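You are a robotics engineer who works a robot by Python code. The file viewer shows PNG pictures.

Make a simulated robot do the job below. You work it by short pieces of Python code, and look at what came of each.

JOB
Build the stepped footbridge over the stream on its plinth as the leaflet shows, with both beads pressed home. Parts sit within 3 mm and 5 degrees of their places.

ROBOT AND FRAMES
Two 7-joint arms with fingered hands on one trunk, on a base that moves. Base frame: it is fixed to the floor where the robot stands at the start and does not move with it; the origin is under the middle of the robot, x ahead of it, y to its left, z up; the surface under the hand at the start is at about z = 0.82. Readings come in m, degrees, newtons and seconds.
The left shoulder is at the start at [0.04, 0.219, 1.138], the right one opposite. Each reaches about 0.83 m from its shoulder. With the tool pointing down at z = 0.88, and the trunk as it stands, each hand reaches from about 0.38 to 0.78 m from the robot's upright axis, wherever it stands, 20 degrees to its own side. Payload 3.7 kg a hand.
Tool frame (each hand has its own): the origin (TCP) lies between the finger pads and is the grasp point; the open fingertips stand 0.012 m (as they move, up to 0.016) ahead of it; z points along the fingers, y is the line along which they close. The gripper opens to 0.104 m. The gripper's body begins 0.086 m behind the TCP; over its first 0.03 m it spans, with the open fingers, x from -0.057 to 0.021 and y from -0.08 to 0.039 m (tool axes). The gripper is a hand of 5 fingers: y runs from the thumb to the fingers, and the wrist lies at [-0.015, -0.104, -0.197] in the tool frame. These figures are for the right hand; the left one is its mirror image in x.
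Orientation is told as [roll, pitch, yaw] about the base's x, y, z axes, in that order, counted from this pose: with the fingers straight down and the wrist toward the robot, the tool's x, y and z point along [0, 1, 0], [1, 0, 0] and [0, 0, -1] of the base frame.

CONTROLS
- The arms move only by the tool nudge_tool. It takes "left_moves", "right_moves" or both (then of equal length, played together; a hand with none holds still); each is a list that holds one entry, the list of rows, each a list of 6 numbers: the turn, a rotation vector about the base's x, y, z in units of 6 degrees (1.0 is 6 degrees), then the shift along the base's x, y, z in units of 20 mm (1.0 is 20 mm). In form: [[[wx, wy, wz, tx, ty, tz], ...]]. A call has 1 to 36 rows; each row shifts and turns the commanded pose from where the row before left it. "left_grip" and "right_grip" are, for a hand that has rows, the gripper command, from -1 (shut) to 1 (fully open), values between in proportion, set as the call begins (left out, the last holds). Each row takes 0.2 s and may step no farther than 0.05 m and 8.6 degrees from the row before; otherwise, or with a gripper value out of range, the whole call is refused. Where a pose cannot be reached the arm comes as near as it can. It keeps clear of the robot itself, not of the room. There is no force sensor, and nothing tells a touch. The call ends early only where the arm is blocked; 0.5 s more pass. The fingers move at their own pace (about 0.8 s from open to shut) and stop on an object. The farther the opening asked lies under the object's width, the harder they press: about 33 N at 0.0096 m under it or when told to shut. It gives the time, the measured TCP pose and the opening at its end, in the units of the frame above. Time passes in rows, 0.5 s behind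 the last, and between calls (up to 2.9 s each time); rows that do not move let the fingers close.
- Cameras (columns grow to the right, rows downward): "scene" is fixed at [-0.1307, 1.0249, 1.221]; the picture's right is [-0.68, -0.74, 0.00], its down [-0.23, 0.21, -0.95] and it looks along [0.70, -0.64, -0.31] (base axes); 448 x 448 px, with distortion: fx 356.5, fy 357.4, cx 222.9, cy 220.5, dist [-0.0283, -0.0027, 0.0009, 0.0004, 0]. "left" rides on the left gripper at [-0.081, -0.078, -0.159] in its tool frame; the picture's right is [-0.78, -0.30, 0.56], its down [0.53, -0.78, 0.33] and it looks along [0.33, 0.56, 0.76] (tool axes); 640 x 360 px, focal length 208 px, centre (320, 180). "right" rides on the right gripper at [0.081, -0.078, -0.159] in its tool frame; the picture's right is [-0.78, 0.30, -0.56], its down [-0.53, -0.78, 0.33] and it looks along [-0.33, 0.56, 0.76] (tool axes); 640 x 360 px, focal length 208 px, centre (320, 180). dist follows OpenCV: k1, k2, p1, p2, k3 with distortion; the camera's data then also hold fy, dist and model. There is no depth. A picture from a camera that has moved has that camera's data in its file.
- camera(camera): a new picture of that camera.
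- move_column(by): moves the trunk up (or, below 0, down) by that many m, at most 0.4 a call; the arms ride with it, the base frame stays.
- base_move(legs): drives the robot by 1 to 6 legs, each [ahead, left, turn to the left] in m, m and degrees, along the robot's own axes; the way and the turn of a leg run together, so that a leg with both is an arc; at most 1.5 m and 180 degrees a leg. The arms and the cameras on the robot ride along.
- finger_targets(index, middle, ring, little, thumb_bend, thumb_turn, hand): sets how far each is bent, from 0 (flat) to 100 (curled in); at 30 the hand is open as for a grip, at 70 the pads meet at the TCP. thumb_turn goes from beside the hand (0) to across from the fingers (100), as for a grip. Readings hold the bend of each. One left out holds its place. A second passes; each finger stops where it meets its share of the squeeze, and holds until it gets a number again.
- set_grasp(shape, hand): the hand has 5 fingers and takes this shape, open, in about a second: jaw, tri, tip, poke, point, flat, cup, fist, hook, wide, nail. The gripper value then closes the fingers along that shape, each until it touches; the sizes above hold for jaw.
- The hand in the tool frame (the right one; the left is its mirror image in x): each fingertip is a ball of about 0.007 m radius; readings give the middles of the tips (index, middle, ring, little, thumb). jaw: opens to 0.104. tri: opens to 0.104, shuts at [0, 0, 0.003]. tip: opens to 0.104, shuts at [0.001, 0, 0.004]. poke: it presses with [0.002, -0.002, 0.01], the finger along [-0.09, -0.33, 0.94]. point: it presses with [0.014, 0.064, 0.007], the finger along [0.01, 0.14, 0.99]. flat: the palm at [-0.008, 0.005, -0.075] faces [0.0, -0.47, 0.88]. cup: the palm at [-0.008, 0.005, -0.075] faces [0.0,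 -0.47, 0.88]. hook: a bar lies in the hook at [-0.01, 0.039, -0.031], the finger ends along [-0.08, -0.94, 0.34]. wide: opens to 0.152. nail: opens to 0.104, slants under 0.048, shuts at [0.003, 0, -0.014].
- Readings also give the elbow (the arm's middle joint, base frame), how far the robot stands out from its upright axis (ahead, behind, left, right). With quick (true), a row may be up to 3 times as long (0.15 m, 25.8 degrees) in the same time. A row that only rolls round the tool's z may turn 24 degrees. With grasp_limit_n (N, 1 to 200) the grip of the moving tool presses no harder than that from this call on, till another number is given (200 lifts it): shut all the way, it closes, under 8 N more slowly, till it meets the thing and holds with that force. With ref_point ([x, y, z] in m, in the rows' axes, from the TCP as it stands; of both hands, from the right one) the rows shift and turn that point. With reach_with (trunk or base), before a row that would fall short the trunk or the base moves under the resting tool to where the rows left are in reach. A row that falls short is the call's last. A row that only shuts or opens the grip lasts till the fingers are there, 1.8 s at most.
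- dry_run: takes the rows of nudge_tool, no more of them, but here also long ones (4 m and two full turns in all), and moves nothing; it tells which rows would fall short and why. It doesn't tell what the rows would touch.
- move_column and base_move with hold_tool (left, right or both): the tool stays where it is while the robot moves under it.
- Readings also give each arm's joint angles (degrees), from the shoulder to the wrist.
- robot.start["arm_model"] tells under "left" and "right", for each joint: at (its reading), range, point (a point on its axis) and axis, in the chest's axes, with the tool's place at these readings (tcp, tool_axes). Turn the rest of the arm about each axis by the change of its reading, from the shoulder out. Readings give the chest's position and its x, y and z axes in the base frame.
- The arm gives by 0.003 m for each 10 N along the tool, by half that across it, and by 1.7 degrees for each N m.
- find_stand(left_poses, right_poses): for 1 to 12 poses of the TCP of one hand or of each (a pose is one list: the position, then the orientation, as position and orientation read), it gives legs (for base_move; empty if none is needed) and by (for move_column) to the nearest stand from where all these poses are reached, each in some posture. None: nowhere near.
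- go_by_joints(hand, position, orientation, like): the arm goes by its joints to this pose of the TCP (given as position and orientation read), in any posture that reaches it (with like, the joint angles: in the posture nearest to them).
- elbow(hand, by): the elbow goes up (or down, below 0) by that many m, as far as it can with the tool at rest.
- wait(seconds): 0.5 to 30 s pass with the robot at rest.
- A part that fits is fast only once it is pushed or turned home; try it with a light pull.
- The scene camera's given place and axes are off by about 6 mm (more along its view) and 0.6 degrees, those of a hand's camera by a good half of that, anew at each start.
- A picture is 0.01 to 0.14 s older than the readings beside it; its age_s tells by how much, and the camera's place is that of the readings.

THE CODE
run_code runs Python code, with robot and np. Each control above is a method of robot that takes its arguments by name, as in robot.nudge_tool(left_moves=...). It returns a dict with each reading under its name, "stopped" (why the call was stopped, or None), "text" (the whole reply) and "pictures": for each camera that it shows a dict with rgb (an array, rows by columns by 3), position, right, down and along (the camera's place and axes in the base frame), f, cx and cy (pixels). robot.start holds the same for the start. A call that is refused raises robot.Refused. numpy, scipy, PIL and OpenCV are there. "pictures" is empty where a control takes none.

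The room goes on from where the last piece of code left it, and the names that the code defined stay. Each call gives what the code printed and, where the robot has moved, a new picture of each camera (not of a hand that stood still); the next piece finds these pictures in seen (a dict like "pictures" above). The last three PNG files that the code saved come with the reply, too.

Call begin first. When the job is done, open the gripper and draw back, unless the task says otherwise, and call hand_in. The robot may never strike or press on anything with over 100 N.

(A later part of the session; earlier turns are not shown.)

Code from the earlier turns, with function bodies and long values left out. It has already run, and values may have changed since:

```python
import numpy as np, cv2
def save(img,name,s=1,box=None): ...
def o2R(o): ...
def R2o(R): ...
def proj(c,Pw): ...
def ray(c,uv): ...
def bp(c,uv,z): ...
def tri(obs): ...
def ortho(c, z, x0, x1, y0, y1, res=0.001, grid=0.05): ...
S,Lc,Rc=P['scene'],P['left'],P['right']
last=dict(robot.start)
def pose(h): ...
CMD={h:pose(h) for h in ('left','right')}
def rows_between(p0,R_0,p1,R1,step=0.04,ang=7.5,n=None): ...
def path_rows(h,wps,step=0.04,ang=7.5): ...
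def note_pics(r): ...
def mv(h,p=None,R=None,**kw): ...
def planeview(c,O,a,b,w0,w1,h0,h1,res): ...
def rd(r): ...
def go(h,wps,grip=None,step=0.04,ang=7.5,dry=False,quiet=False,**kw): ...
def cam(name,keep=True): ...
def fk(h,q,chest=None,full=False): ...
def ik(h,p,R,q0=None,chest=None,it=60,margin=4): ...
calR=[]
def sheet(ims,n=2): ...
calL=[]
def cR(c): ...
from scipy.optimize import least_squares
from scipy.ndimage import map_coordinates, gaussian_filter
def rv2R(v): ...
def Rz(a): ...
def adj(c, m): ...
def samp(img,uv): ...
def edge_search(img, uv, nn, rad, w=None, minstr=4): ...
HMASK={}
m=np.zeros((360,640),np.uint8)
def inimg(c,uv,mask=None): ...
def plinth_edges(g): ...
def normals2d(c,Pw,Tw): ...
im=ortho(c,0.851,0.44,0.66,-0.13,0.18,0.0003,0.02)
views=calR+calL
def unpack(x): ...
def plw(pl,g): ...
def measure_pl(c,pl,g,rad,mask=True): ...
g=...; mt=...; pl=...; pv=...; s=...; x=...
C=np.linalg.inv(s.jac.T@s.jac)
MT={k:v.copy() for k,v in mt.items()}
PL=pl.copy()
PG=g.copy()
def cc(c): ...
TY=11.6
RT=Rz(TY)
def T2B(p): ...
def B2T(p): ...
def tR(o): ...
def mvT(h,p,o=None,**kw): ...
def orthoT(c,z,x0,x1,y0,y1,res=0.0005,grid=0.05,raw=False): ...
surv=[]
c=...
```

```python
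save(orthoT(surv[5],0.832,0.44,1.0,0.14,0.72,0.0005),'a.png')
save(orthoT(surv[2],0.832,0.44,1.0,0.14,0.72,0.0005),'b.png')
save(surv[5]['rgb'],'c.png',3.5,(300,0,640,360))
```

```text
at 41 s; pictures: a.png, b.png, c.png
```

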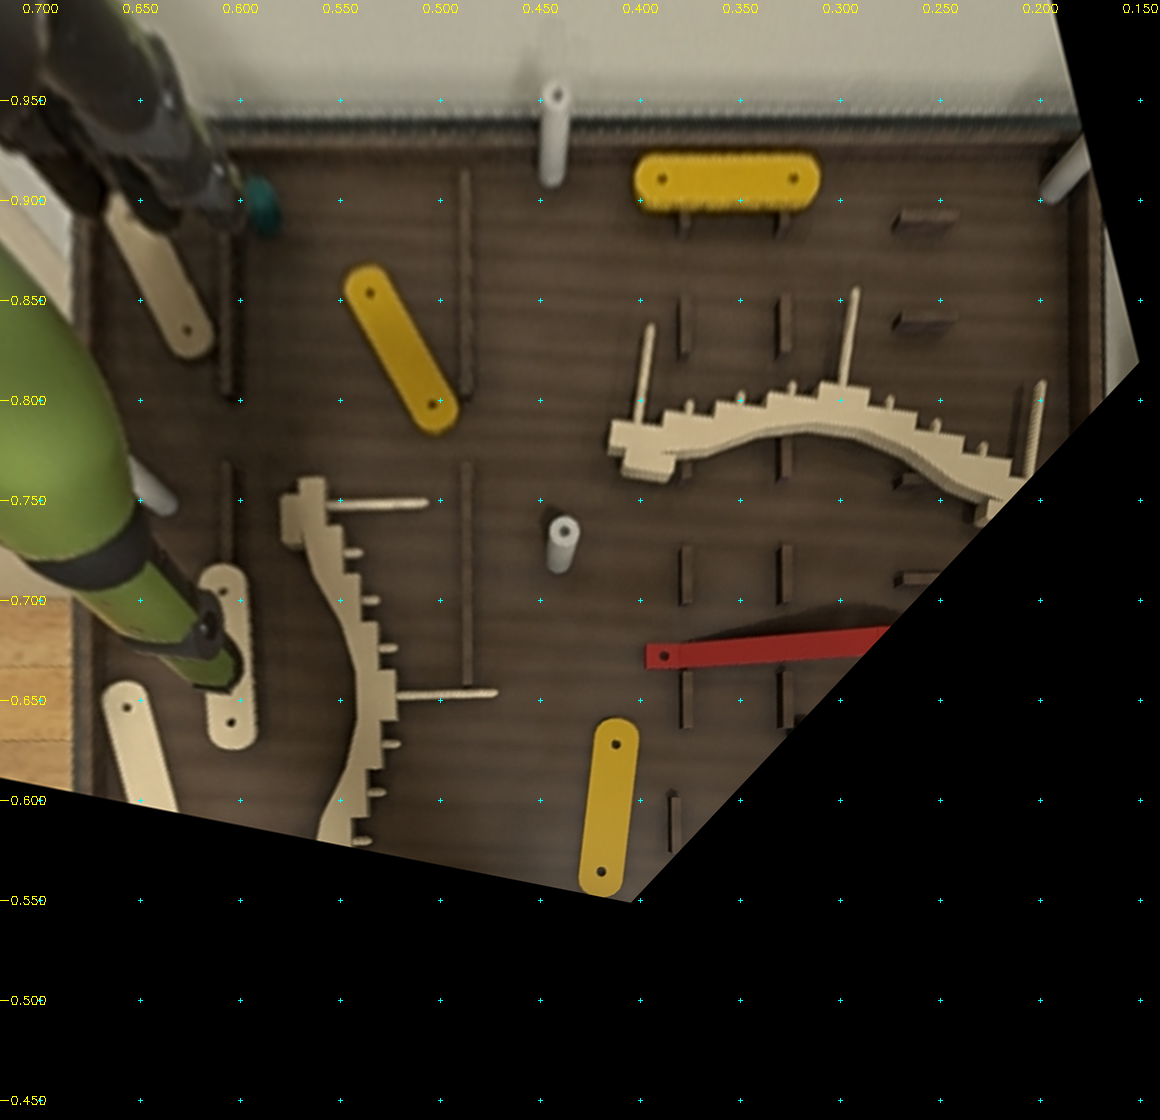

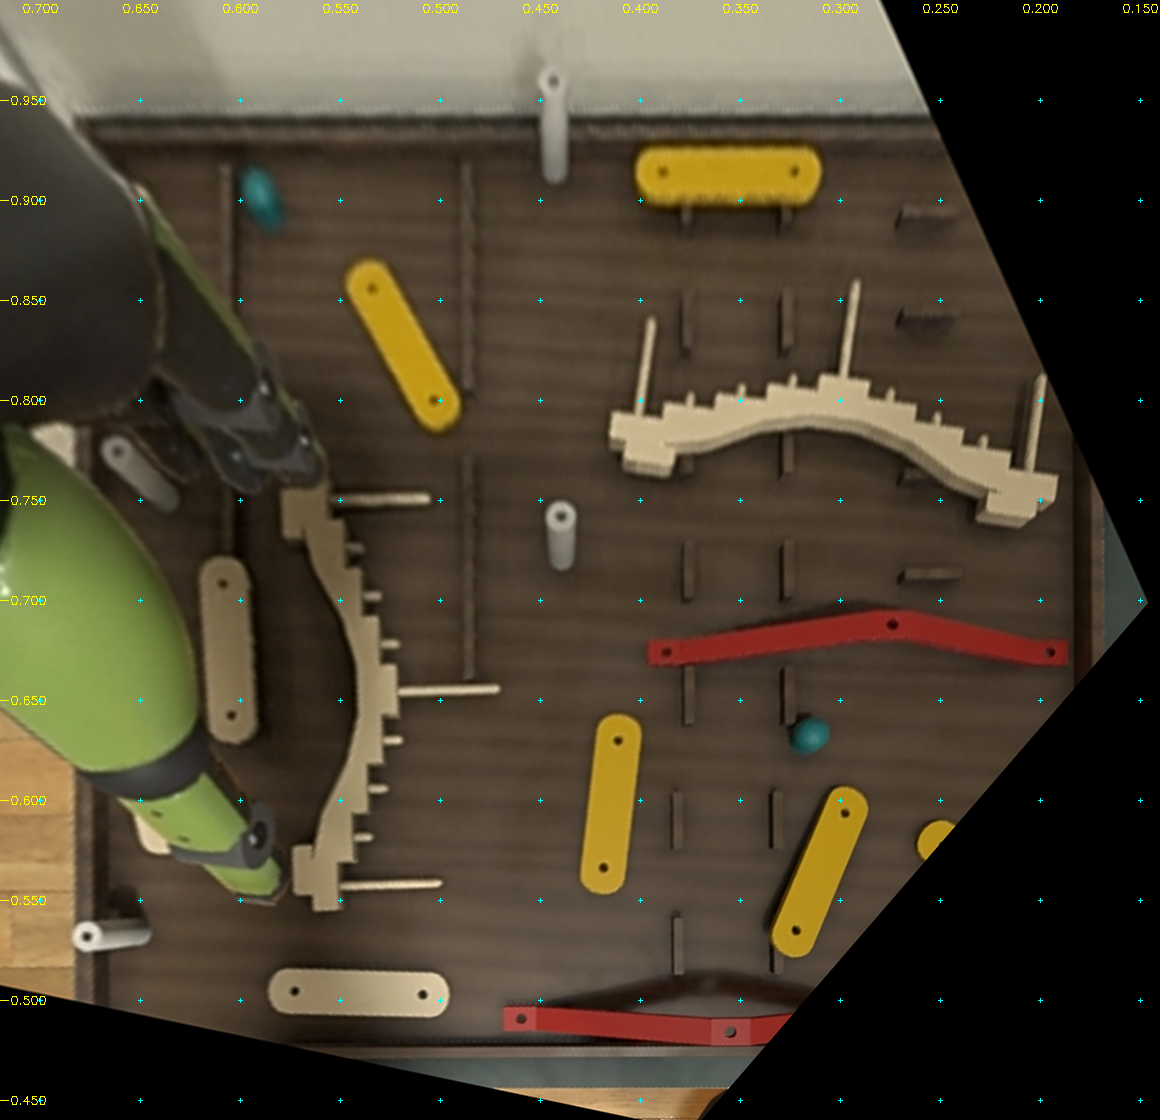

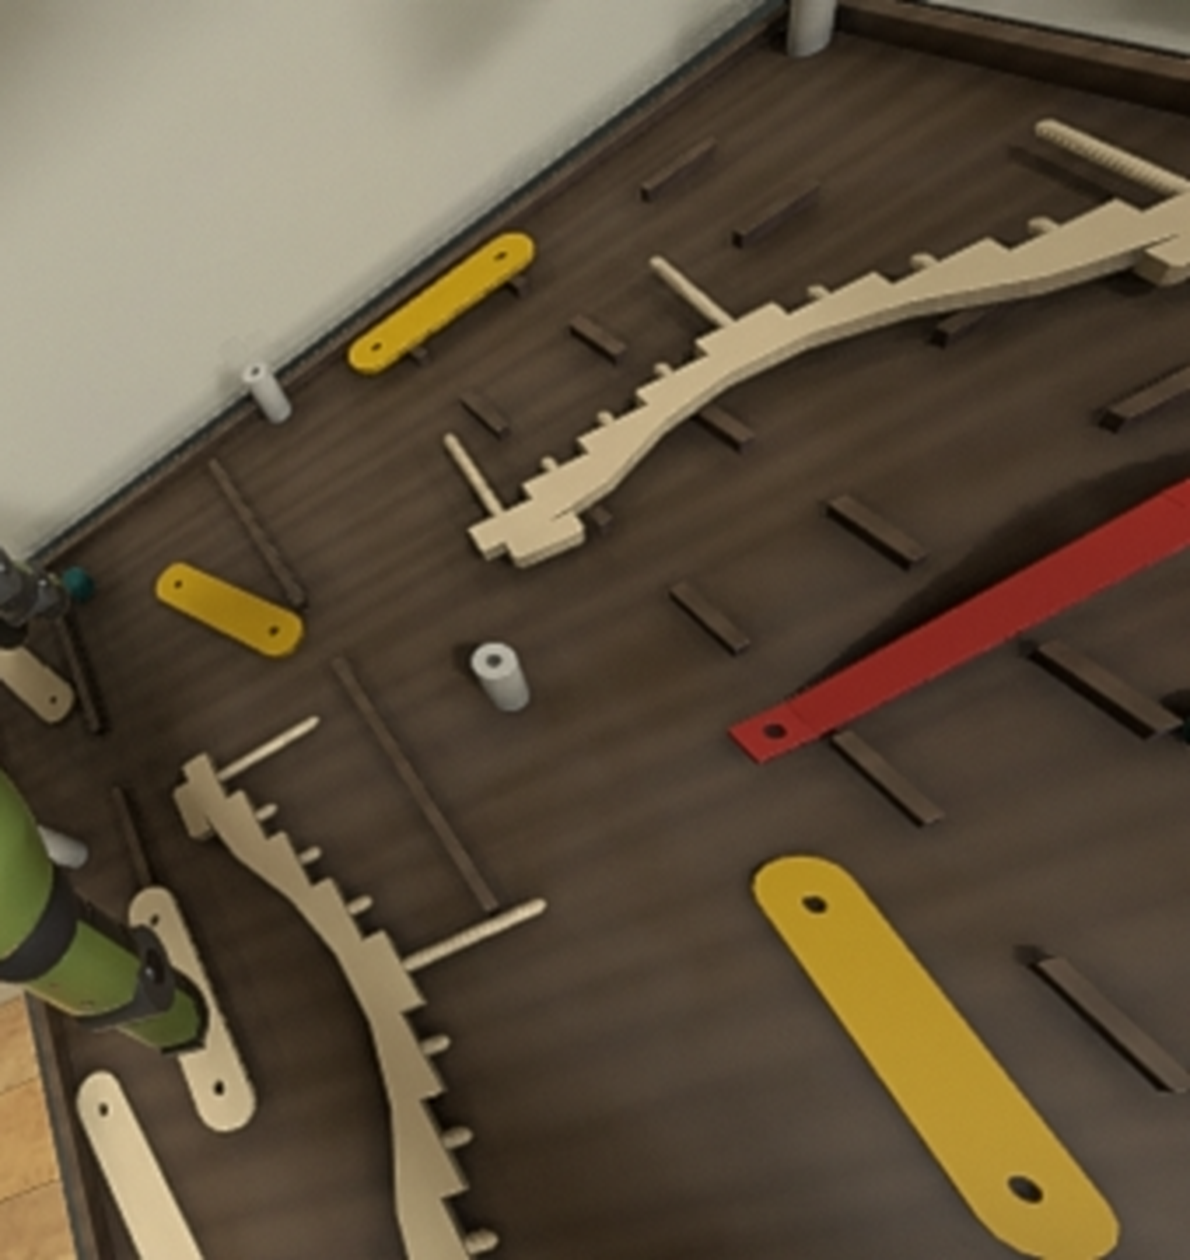

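```python
def grip(h,g,n=1,**kw):
    r=rd(robot.nudge_tool(**{h+'_moves':[[[0,0,0,0,0,0]]*n],h+'_grip':float(g)},**kw)); note_pics(r); return r
def shape(h,s): return rd(robot.set_grasp(shape=s,hand=h))
TAB={}
ims=[]
for s in ('tri','tip','nail','jaw'):
    r=shape('right',s); print(s)
    for g in (0.6,0.2,0.0,-0.2,-0.4,-0.6,-0.8,-1):
        r=grip('right',g); TAB[s,g]=(r['right_gripper_width'],np.array(r['right_fingertips']),r['right_bend'])
        print(g,r['right_gripper_width'],r['right_bend'],np.round(np.array(r['right_fingertips'])*1000).astype(int).tolist())
        if g in(-0.6,): ims.append(cv2.resize(cam('right',False)['rgb'][100:300,240:460],None,fx=3,fy=3,interpolation=cv2.INTER_CUBIC))
save(sheet(ims),'a.png')
```

```text
tri
0.6 0.0828 [38.0, 38.0, 95.0, 96.0, 39.0, 98.0] [[10, 49, 5], [-9, 50, 4], [-25, -7, -56], [-36, -8, -62], [0, -49, 4]]
0.2 0.0612 [46.0, 46.0, 95.0, 96.0, 47.0, 100.0] [[9, 38, 4], [-9, 38, 4], [-25, -7, -56], [-36, -8, -62], [0, -38, 2]]
0.0 0.0513 [50.0, 50.0, 95.0, 96.0, 51.0, 100.0] [[9, 33, 4], [-8, 33, 4], [-25, -7, -56], [-36, -8, -62], [0, -34, 3]]
-0.2 0.0417 [54.0, 54.0, 95.0, 96.0, 53.0, 100.0] [[9, 28, 4], [-10, 28, 4], [-25, -7, -56], [-37, -8, -61], [-1, -28, 3]]
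-0.4 0.031 [59.0, 60.0, 96.0, 97.0, 58.0, 100.0] [[8, 20, 2], [-9, 21, 4], [-25, -7, -55], [-36, -8, -62], [0, -21, 2]]
-0.6 0.0215 [63.0, 63.0, 95.0, 96.0, 62.0, 100.0] [[9, 16, 3], [-9, 17, 3], [-25, -7, -55], [-36, -8, -62], [0, -16, 2]]
-0.8 0.0099 [66.0, 66.0, 95.0, 96.0, 66.0, 100.0] [[9, 11, 4], [-9, 12, 4], [-25, -7, -56], [-37, -8, -62], [-1, -14, 3]]
-1 0.0 [70.0, 71.0, 95.0, 96.0, 70.0, 100.0] [[9, 4, 4], [-10, 5, 4], [-25, -7, -56], [-37, -8, -62], [0, -5, 2]]
tip
0.6 0.0845 [37.0, 93.0, 95.0, 96.0, 37.0, 99.0] [[0, 49, 4], [-10, -4, -47], [-26, -9, -56], [-37, -8, -63], [0, -49, 4]]
0.2 0.0599 [46.0, 93.0, 95.0, 96.0, 47.0, 100.0] [[0, 37, 5], [-10, -4, -47], [-25, -7, -55], [-36, -8, -63], [0, -38, 3]]
0.0 0.051 [50.0, 93.0, 95.0, 96.0, 51.0, 100.0] [[0, 32, 4], [-10, -4, -47], [-25, -7, -55], [-36, -8, -63], [0, -34, 3]]
-0.2 0.0361 [54.0, 93.0, 95.0, 96.0, 57.0, 100.0] [[0, 27, 4], [-10, -4, -47], [-25, -7, -56], [-37, -8, -63], [1, -27, 3]]
-0.4 0.0301 [58.0, 93.0, 95.0, 96.0, 58.0, 100.0] [[0, 22, 4], [-10, -4, -47], [-25, -7, -56], [-36, -7, -61], [0, -21, 3]]
-0.6 0.0209 [62.0, 93.0, 95.0, 96.0, 62.0, 100.0] [[0, 16, 4], [-10, -4, -47], [-26, -7, -55], [-37, -8, -62], [0, -18, 3]]
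-0.8 0.0106 [70.0, 94.0, 97.0, 98.0, 67.0, 100.0] [[2, 7, 2], [-9, -4, -49], [-25, -7, -59], [-36, -8, -64], [0, -8, 1]]
-1 0.0 [70.0, 94.0, 96.0, 97.0, 70.0, 100.0] [[2, 2, 3], [-9, -4, -49], [-25, -7, -56], [-36, -8, -63], [-1, -6, 3]]
nail
0.6 0.0811 [39.0, 93.0, 95.0, 96.0, 39.0, 99.0] [[-1, 47, 4], [-9, -4, -47], [-24, -6, -56], [-37, -9, -63], [0, -47, 3]]
0.2 0.0653 [54.0, 95.0, 96.0, 97.0, 50.0, 100.0] [[0, 30, -2], [-8, -4, -50], [-25, -7, -57], [-36, -9, -63], [0, -30, -4]]
0.0 0.0525 [56.0, 93.0, 95.0, 96.0, 38.0, 100.0] [[0, 33, -11], [-8, -3, -47], [-25, -7, -56], [-36, -8, -62], [-1, -34, -12]]
-0.2 0.0409 [64.0, 93.0, 95.0, 96.0, 42.0, 100.0] [[1, 27, -13], [-8, -3, -47], [-25, -7, -56], [-36, -8, -62], [1, -29, -15]]
-0.4 0.0303 [71.0, 93.0, 95.0, 96.0, 50.0, 100.0] [[2, 21, -14], [-7, -4, -48], [-25, -7, -56], [-37, -8, -62], [2, -23, -15]]
-0.6 0.0205 [72.0, 93.0, 95.0, 96.0, 50.0, 100.0] [[3, 16, -14], [-9, -4, -48], [-24, -7, -55], [-36, -8, -62], [2, -18, -15]]
-0.8 0.0088 [75.0, 93.0, 96.0, 97.0, 50.0, 100.0] [[4, 11, -15], [-9, -4, -48], [-25, -7, -56], [-36, -8, -63], [4, -11, -16]]
-1 0.0002 [76.0, 93.0, 95.0, 96.0, 50.0, 100.0] [[4, 5, -13], [-8, -4, -47], [-25, -7, -56], [-37, -8, -63], [2, -7, -15]]
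jaw
0.6 0.0833 [37.0, 38.0, 38.0, 38.0, 39.0, 99.0] [[6, 49, 4], [-11, 50, 4], [-28, 49, -1], [-44, 50, -15], [0, -50, 3]]
0.2 0.0631 [46.0, 46.0, 46.0, 46.0, 46.0, 99.0] [[6, 38, 4], [-11, 38, 4], [-27, 39, -1], [-44, 41, -12], [0, -40, 3]]
0.0 0.0477 [53.0, 51.0, 50.0, 50.0, 53.0, 100.0] [[6, 30, 4], [-10, 32, 3], [-27, 34, 1], [-43, 37, -12], [0, -29, 3]]
-0.2 0.0422 [54.0, 54.0, 54.0, 54.0, 53.0, 100.0] [[6, 27, 4], [-11, 28, 4], [-26, 29, 0], [-43, 31, -12], [-1, -27, 3]]
-0.4 0.0292 [59.0, 58.0, 58.0, 58.0, 58.0, 100.0] [[7, 22, 4], [-11, 22, 4], [-27, 23, 1], [-44, 25, -12], [0, -21, 3]]
-0.6 0.0203 [65.0, 62.0, 62.0, 62.0, 63.0, 100.0] [[6, 15, 3], [-12, 18, 4], [-27, 18, 0], [-44, 20, -12], [-1, -13, 3]]
-0.8 0.01 [66.0, 66.0, 66.0, 66.0, 66.0, 100.0] [[6, 13, 4], [-10, 12, 4], [-28, 12, 0], [-43, 15, -12], [0, -11, 3]]
-1 0.0 [70.0, 71.0, 71.0, 71.0, 71.0, 100.0] [[6, 4, 4], [-12, 3, 3], [-26, 3, 1], [-43, 6, -11], [-1, -1, 1]]
at 80 s; pictures: scene, right, a.png
```

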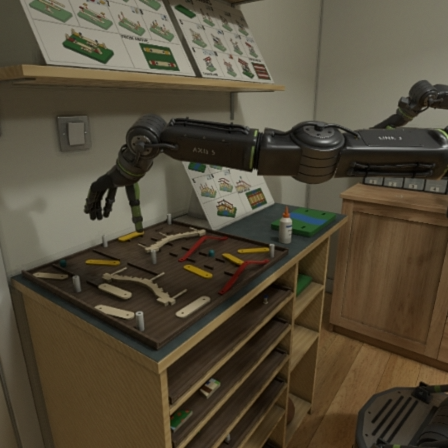

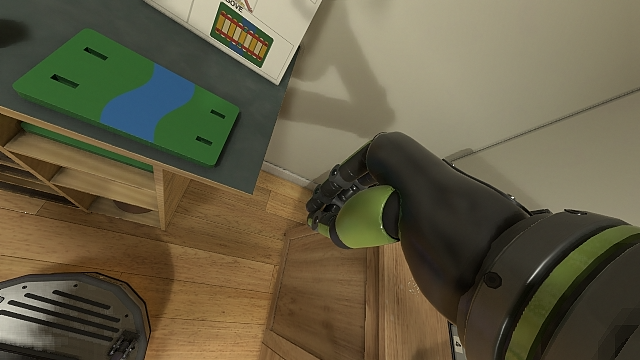

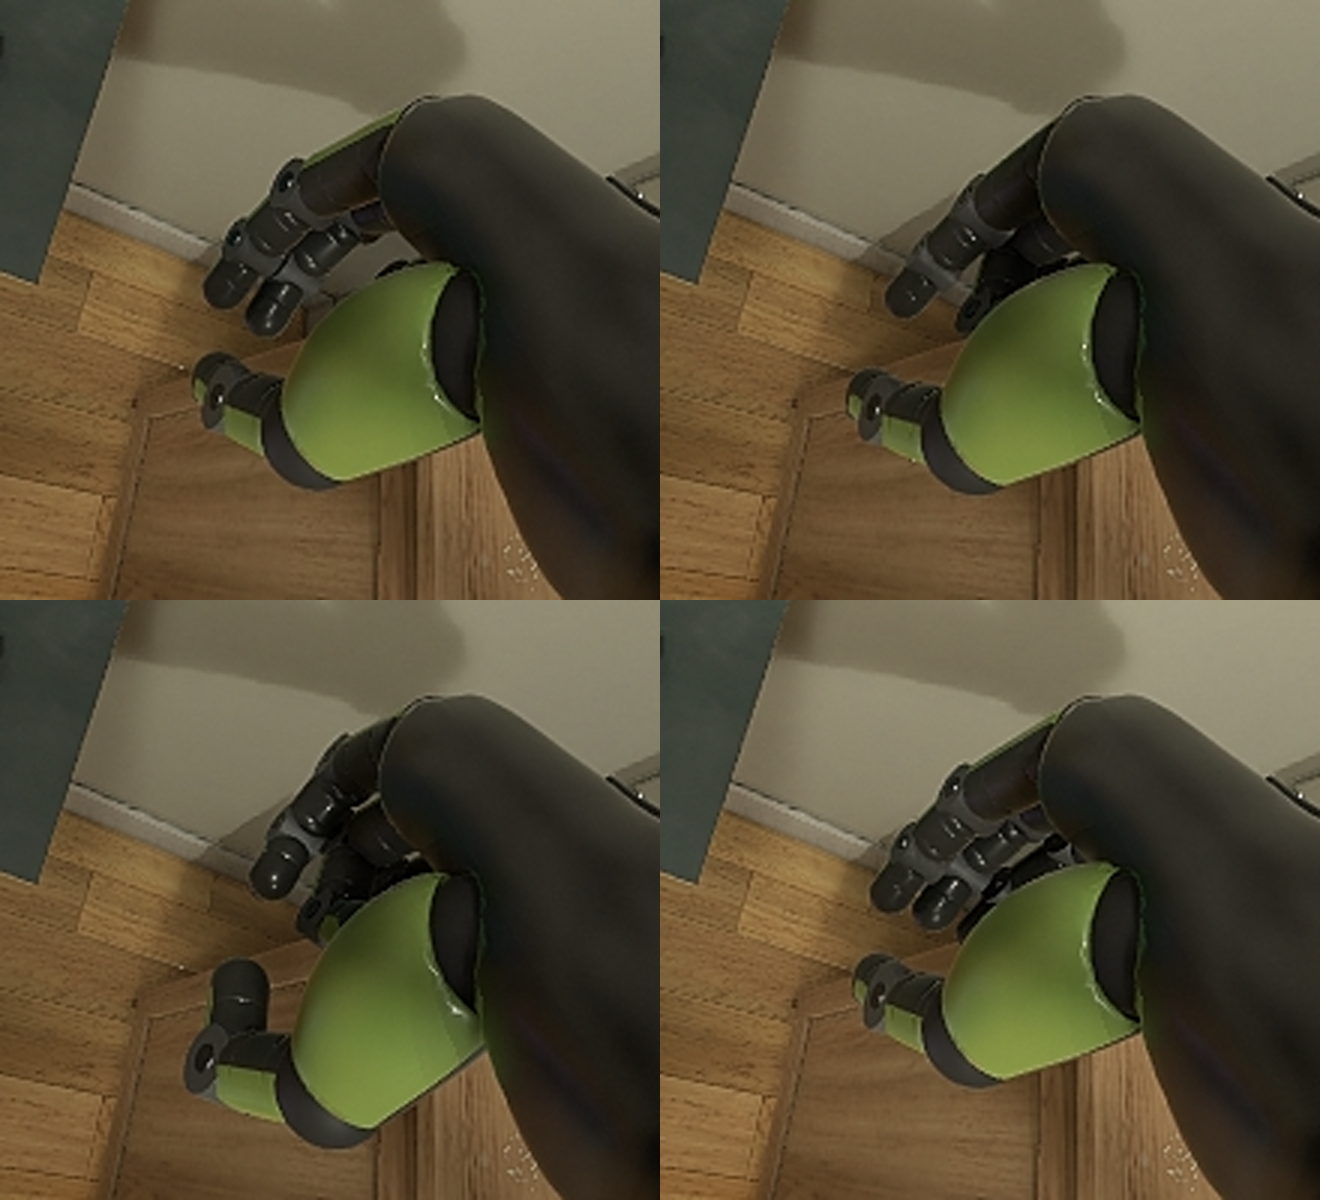

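```python
shape('right','tri')
mvT('right',[0.56,-0.16,0.93],[0,5,0])
def fitview(c,pl=None,g=None,prior=(2,0.4)):
    pl=PL if pl is None else pl; g=PG if g is None else g
    c0=cc(c); v=np.zeros(6); Pw,_,_=plw(pl,g)
    for rad in (3,1.5):
        idx,uv,nn,kind=measure_pl(adj(c0,v),pl,g,rad)
        def res(v):
            e=((proj(adj(c0,v),Pw[idx])-uv)*nn).sum(1)/0.5
            return np.r_[np.sign(e)*np.sqrt(np.log1p((e/0.7)**2))*0.7,v[:3]/prior[0],v[3:]/prior[1]]
        v=least_squares(res,v).x
    return adj(c0,v),v
log=[]
for d in [(0,0,0),(1,0,0),(1,0,0),(1,0,0),(-1,0,0),(0,1,0),(0,1,0),(0,-1,0),(0,0,-1),(0,0,-1),(0,0,1),(0.5,0,0),(0.5,0,0),(-10,0,0),(10,0,0)]:
    r=mv('right',CMD['right'][0]+np.array(d)*1e-3,None,quiet=True); c=cam('right')
    cf,v=fitview(c)
    # image-derived: where the TCP-near point maps
    tl=np.array([-3,33,190])*1e-3
    pi=cf['position']+cR(cf)@tl; pc=cc(c)['position']+cR(cc(c))@tl
    log.append(np.r_[CMD['right'][0],pose('right')[0],pc,pi])
log=np.array(log)*1000
for k in (1,2,3):
    e=log[:,3*k:3*k+3]-log[:,:3]; print(k,np.round(e-e.mean(0),2).T, e.std(0))
```

```text
right t=83.0 [ 0.581  -0.043   0.9291] [-0.2  5.1 11.9] err mm [ 0.3  1.1 -0.9] deg [-0.2  0.1  0.3] w 0.0976
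1 [[ 0.43 -0.17  0.83 -0.07  0.43 -0.27  0.03  0.13 -0.07  0.03  0.03 -0.27 -0.87 -0.77  0.53]
 [ 1.39  0.39  0.59 -0.21  0.49 -0.41  0.49  1.29 -1.01 -0.11 -0.01 -0.21 -1.51 -0.31 -0.91]
 [-1.06  0.04 -0.36  0.54 -0.96 -0.16  0.14 -0.06 -0.26  0.54 -0.36  0.54  0.74  0.04  0.64]] [0.4392 0.7776 0.5327]
2 [[ 0.09 -0.45 -0.16  0.27  0.66 -0.16 -0.22 -0.49 -0.86  0.57  0.61 -0.76  0.47  0.94 -0.52]
 [ 0.58  0.78 -0.69 -1.29  0.94 -0.17  0.96  1.45 -0.04 -0.67 -0.65 -0.76 -0.56  0.65 -0.54]
 [ 1.18  1.05 -0.05  0.04 -0.93 -0.13 -1.22 -1.3   0.55  1.04  0.15 -1.09 -0.28  0.15  0.83]] [0.5448 0.7967 0.8156]
3 [[ 0.34 -0.07  0.24  0.31  0.33 -0.04  0.12 -0.21 -0.43  0.01 -0.02 -0.14 -0.11 -0.62  0.3 ]
 [ 0.54  0.43  0.09 -0.37  0.2  -0.08  0.4   0.61 -0.29 -0.09 -0.1   0.21 -1.14 -0.25 -0.16]
 [ 0.7   0.29  0.12 -0.01  0.01 -0.26 -0.25 -0.51  0.24 -0.05 -0.89  0.03 -0.25  0.23  0.59]] [0.2758 0.4282 0.3898]
at 102 s; pictures: scene, right
```

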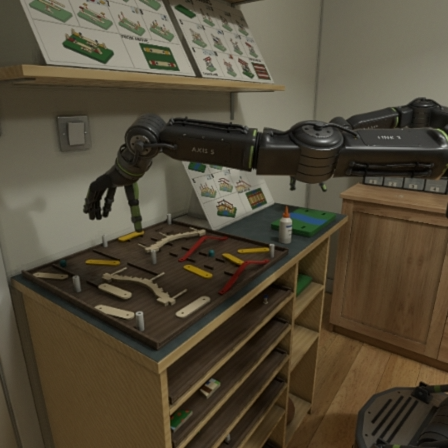

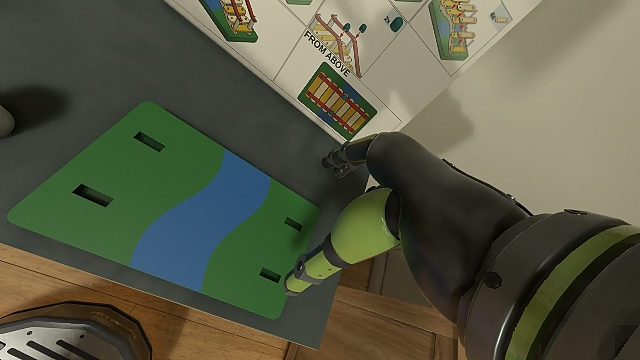

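```python
mvT('right',[0.42,-0.25,1.05],[0,0,0])
mvT('left',[0.45,0.28,1.05],[0,0,0])
def basepose():
    b=last['robot x, y, heading']; return B2T([b[0],b[1],0])[:2],b[2]-TY
def resync():
    for h in CMD: CMD[h]=pose(h)
def base_to(X,Y,hd=0,**kw):
    b=last['robot x, y, heading']; tgt=T2B([X,Y,0]); legs=[]
    dh=hd+TY-b[2]; h0=b[2]
    if abs(dh)>0.7: legs.append([0,0,float(dh)]); h0+=dh
    d=Rz(-h0)@(tgt-np.array([b[0],b[1],0]))
    if np.linalg.norm(d)>0.002: legs.append([float(d[0]),float(d[1]),0])
    r=rd(robot.base_move(legs=legs,**kw)); note_pics(r); resync(); print('base',basepose(),'t',r['time'],last['stands out']); return r
r=base_to(0.0,0.36)
print(r['text'])
```

```text
right t=105.2 [ 0.4619 -0.1597  1.0502] [-0.1 -0.2 11.6] err mm [0.2 0.7 0.2] deg [-0.1 -0.2 -0. ] w 0.0976
left t=108.3 [0.3821 0.3637 1.0504] [ 0.2  0.1 11.6] err mm [-2.4 -1.1  0.4] deg [ 0.2  0.1 -0. ] w 0.1038
base (array([-0.0006,  0.3655]), -0.29999999999999893) t 112.3 [0.539, 0.361, 0.605, 0.522]
time: 112.3
left_position: [0.228, 0.7918, 1.0506]
left_orientation: [0.0, 0.0, 23.2]
left_gripper_width: 0.1038
left_shape: jaw
left_bend: [30.0, 30.0, 30.0, 30.0, 30.0, 97.0]
left_fingertips: [[-0.0062, 0.0579, 0.0028], [0.011, 0.059, 0.0042], [0.0287, 0.0601, -0.0003], [0.0435, 0.0572, -0.0193], [0.0, -0.059, 0.002]]
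left_joint angles: [81.6, 87.9, -55.4, 129.9, 77.0, -87.9, 51.7]
left_elbow: [-0.1129, 0.8997, 1.1458]
right_position: [0.4091, 0.2946, 1.05]
right_orientation: [-0.2, -0.1, 23.1]
right_gripper_width: 0.0976
right_shape: tri
right_bend: [31.0, 30.0, 95.0, 96.0, 16.0, 97.0]
right_fingertips: [[0.0074, 0.0576, 0.0033], [-0.0089, 0.0593, 0.0034], [-0.0243, -0.0081, -0.055], [-0.0353, -0.008, -0.062], [-0.0001, -0.0583, 0.0022]]
right_joint angles: [118.6, 52.0, -101.3, 120.0, -100.8, 70.9, -120.1]
right_elbow: [0.2375, -0.0454, 1.2318]
trunk travel left (down, up): [-0.373, 0.098]
robot x, y, heading: [-0.0741, 0.3579, 11.3]
stands out: [0.539, 0.361, 0.605, 0.522]
chest position: [-0.0735, 0.361, 1.1366]
chest axes: [[0.9801, 0.1984, -0.001], [-0.1984, 0.9801, -0.0015], [0.0007, 0.0017, 1.0]]
at 113 s; pictures: scene, right, left
```

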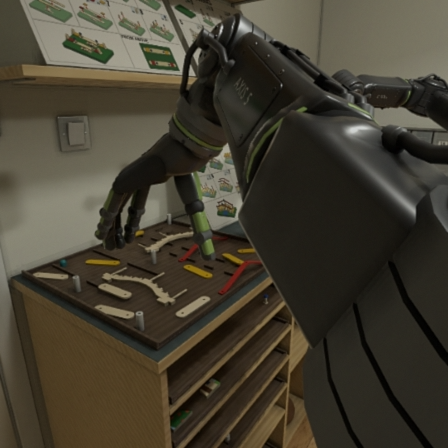

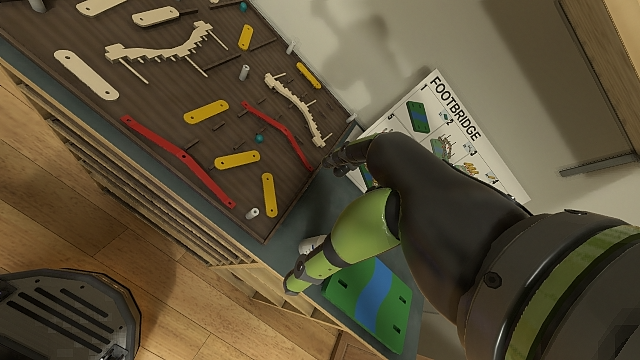

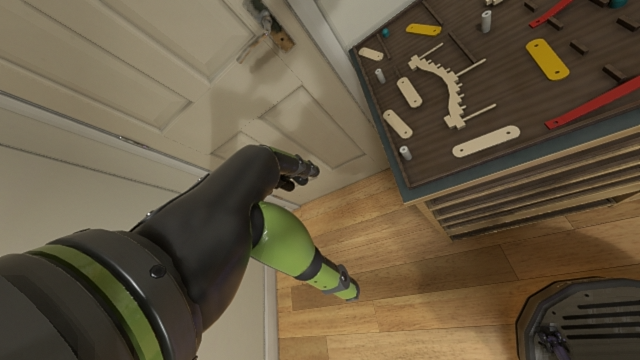

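```python
c=cam('left')
for uv in [(277,270),(277,358),(266,300),(390,170),(330,190)]: print(uv,B2T(bp(cc(c),uv,0.0)))
print(B2T(last['left_elbow']),B2T(S['position']))
print('base front',B2T(bp(cc(c),(555,282),0.25)),B2T(bp(cc(c),(555,282),0.15)))
```

```text
(277, 270) [0.5389 1.8173 0.    ]
(277, 358) [0.0285 1.8452 0.    ]
(266, 300) [0.3574 1.9368 0.    ]
(390, 170) [0.9486 0.82   0.    ]
(330, 190) [0.9844 1.262  0.    ]
[0.0703 0.904  1.1458] [0.0781 1.0302 1.221 ]
base front [0.2638 0.445  0.25  ] [0.2576 0.4257 0.15  ]
at 115 s; pictures: none, as the robot has not moved
```

```python
mvT('left',[0.48,0.70,1.08],[0,0,0]); print(B2T(last['left_elbow']))
sv2=[]
for p,o in [([0.60,0.30,1.0],[0,0,0]),([0.64,0.42,0.90],[0,5,0]),([0.70,0.44,0.90],[0,0,0]),([0.62,0.40,0.90],[0,-30,0]),([0.60,0.24,0.905],[0,5,0]),([0.62,0.26,0.905],[0,-35,0])]:
    r=mvT('right',p,o); c=cam('right'); sv2.append(c); print(last['right_joint angles'])
save(sheet([c['rgb'] for c in sv2]),'a.png')
```

```text
left t=117.7 [0.3301 0.7797 1.0813] [ 0.1  0.3 11.6] err mm [ 0.7 -2.5  1.3] deg [ 0.   0.3 -0. ] w 0.1038
[0.1773 0.8725 1.1351]
right t=119.5 [0.5274 0.4131 1.001 ] [ 0.1  0.  11.3] err mm [-0.  -1.4  1. ] deg [ 0.1  0.  -0.3] w 0.0976
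[106.7, 22.8, -103.1, 84.6, -108.0, 68.0, -112.3]
right t=121.7 [0.5444 0.5409 0.8981] [ 0.   5.4 11.6] err mm [ 1.9  0.8 -1.9] deg [-0.1  0.4 -0. ] w 0.0976
[90.8, -4.6, -100.6, 46.5, -108.7, 63.8, -121.8]
NOTE {'right hand out of reach, approached as far as the arm can': 'row 2 (row 2: joint 2 at its end (1 is at the shoulder); short by 0.016 m and 1.0 degrees)'}
right t=123.6 [0.5863 0.5638 0.8971] [ 0.1  1.4 11.5] err mm [-10.9  -8.   -2.9] deg [-0.2  1.4 -0.1] w 0.0976
[86.6, -23.0, -95.4, 7.0, -106.7, 56.1, -143.2]
right t=126.1 [0.5238 0.5147 0.9035] [  0.  -30.3  11.6] err mm [-3.1 -1.8  3.5] deg [ 0.1 -0.3 -0. ] w 0.0976
[93.4, 7.7, -114.8, 88.6, -158.7, 71.5, -70.7]
right t=128.3 [0.538  0.3534 0.9075] [ 0.1  5.  11.7] err mm [-1.5 -2.3  2.5] deg [0.1 0.  0.1] w 0.0976
[101.6, 29.1, -111.7, 85.2, -108.0, 57.9, -115.4]
NOTE {'right hand out of reach, approached as far as the arm can': 'row 6 (row 6: joint 3, 5 at its end (1 is at the shoulder); short by 0.002 m and 3.0 degrees)'}
right t=131.1 [0.5499 0.3769 0.9091] [ -0.4 -31.9  11.8] err mm [-5.2 -2.5  4.1] deg [-1.  3. -0.] w 0.0976
[113.5, 15.1, -146.1, 103.4, -164.1, 59.6, -43.0]
at 132 s; pictures: scene, right, left, a.png
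```

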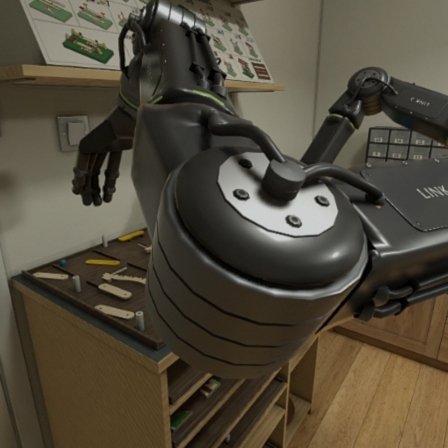

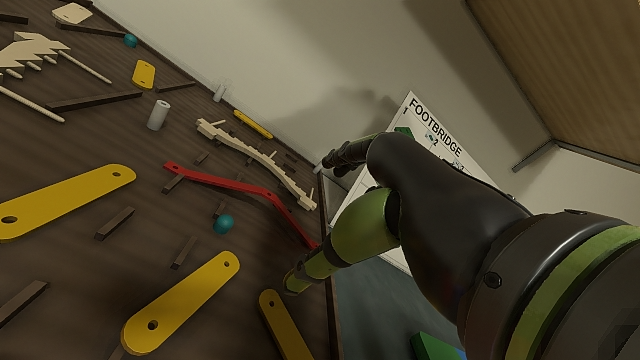

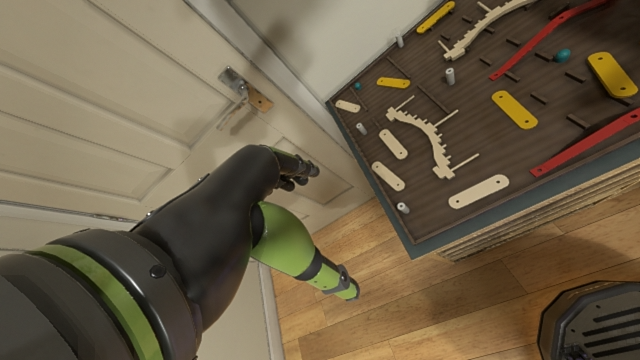

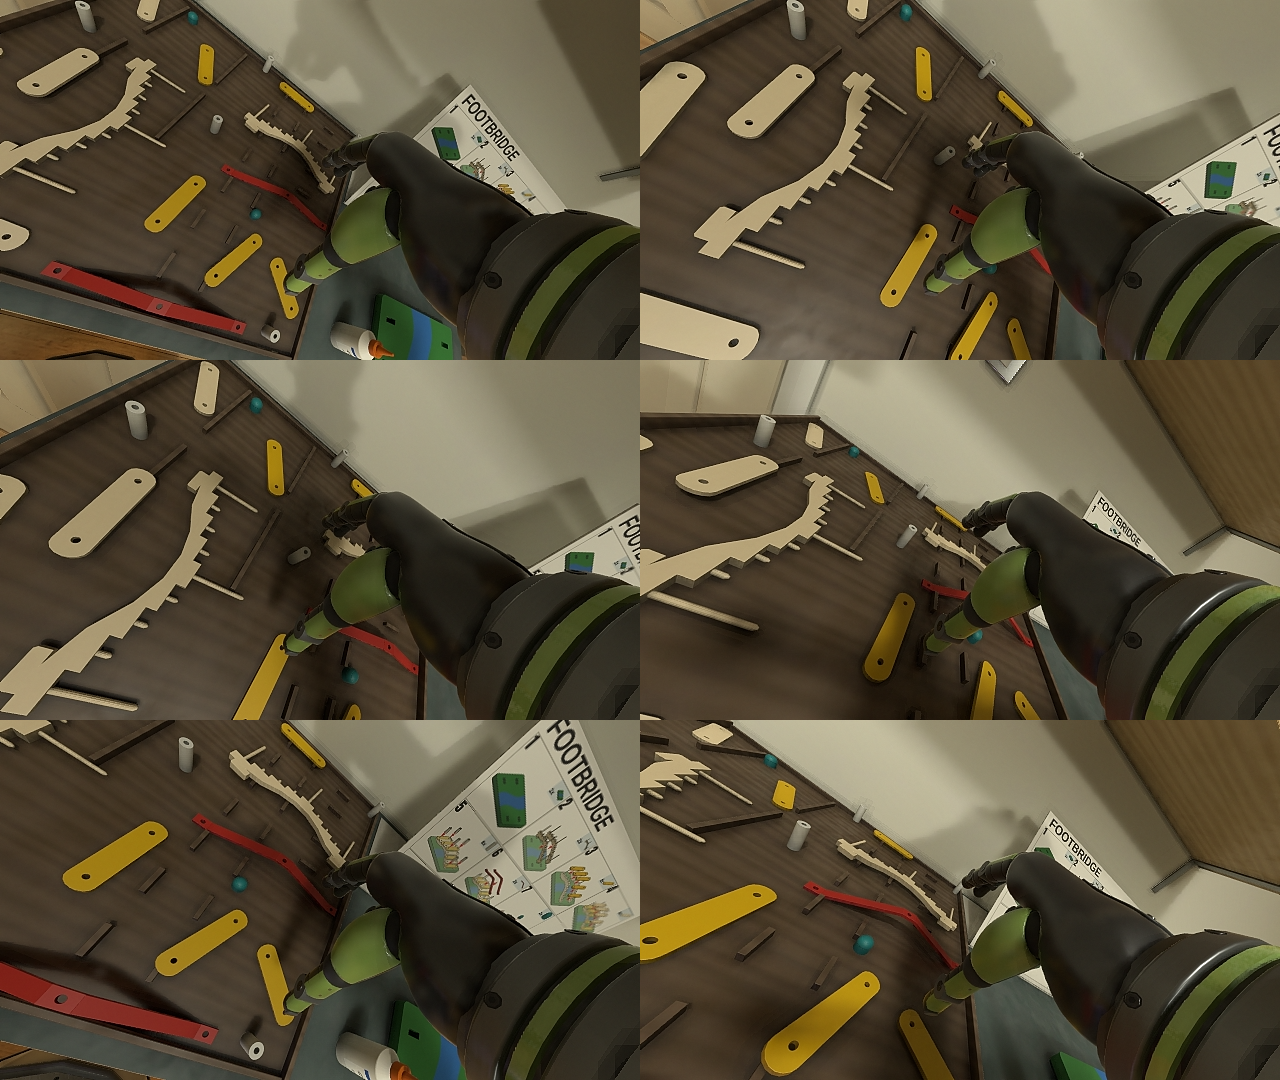

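```python
mvT('right',[0.55,0.22,1.0],[0,0,0]); print(last['right_joint angles'])
save(sv2[5]['rgb'],'a.png',5,(0,130,300,360))
save(orthoT(sv2[2],0.832,0.52,0.79,0.45,0.66,0.0002,0.02),'b.png')
save(sv2[3]['rgb'],'c.png',5,(0,40,300,330))
```

```text
right t=135.3 [0.4946 0.3269 0.9988] [-0.   0.2 11.5] err mm [ 0.1  0.8 -1.2] deg [-0.   0.2 -0.1] w 0.0976
[131.2, 28.8, -135.8, 102.3, -96.5, 46.5, -105.5]
at 136 s; pictures: scene, right, a.png, b.png, c.png
```

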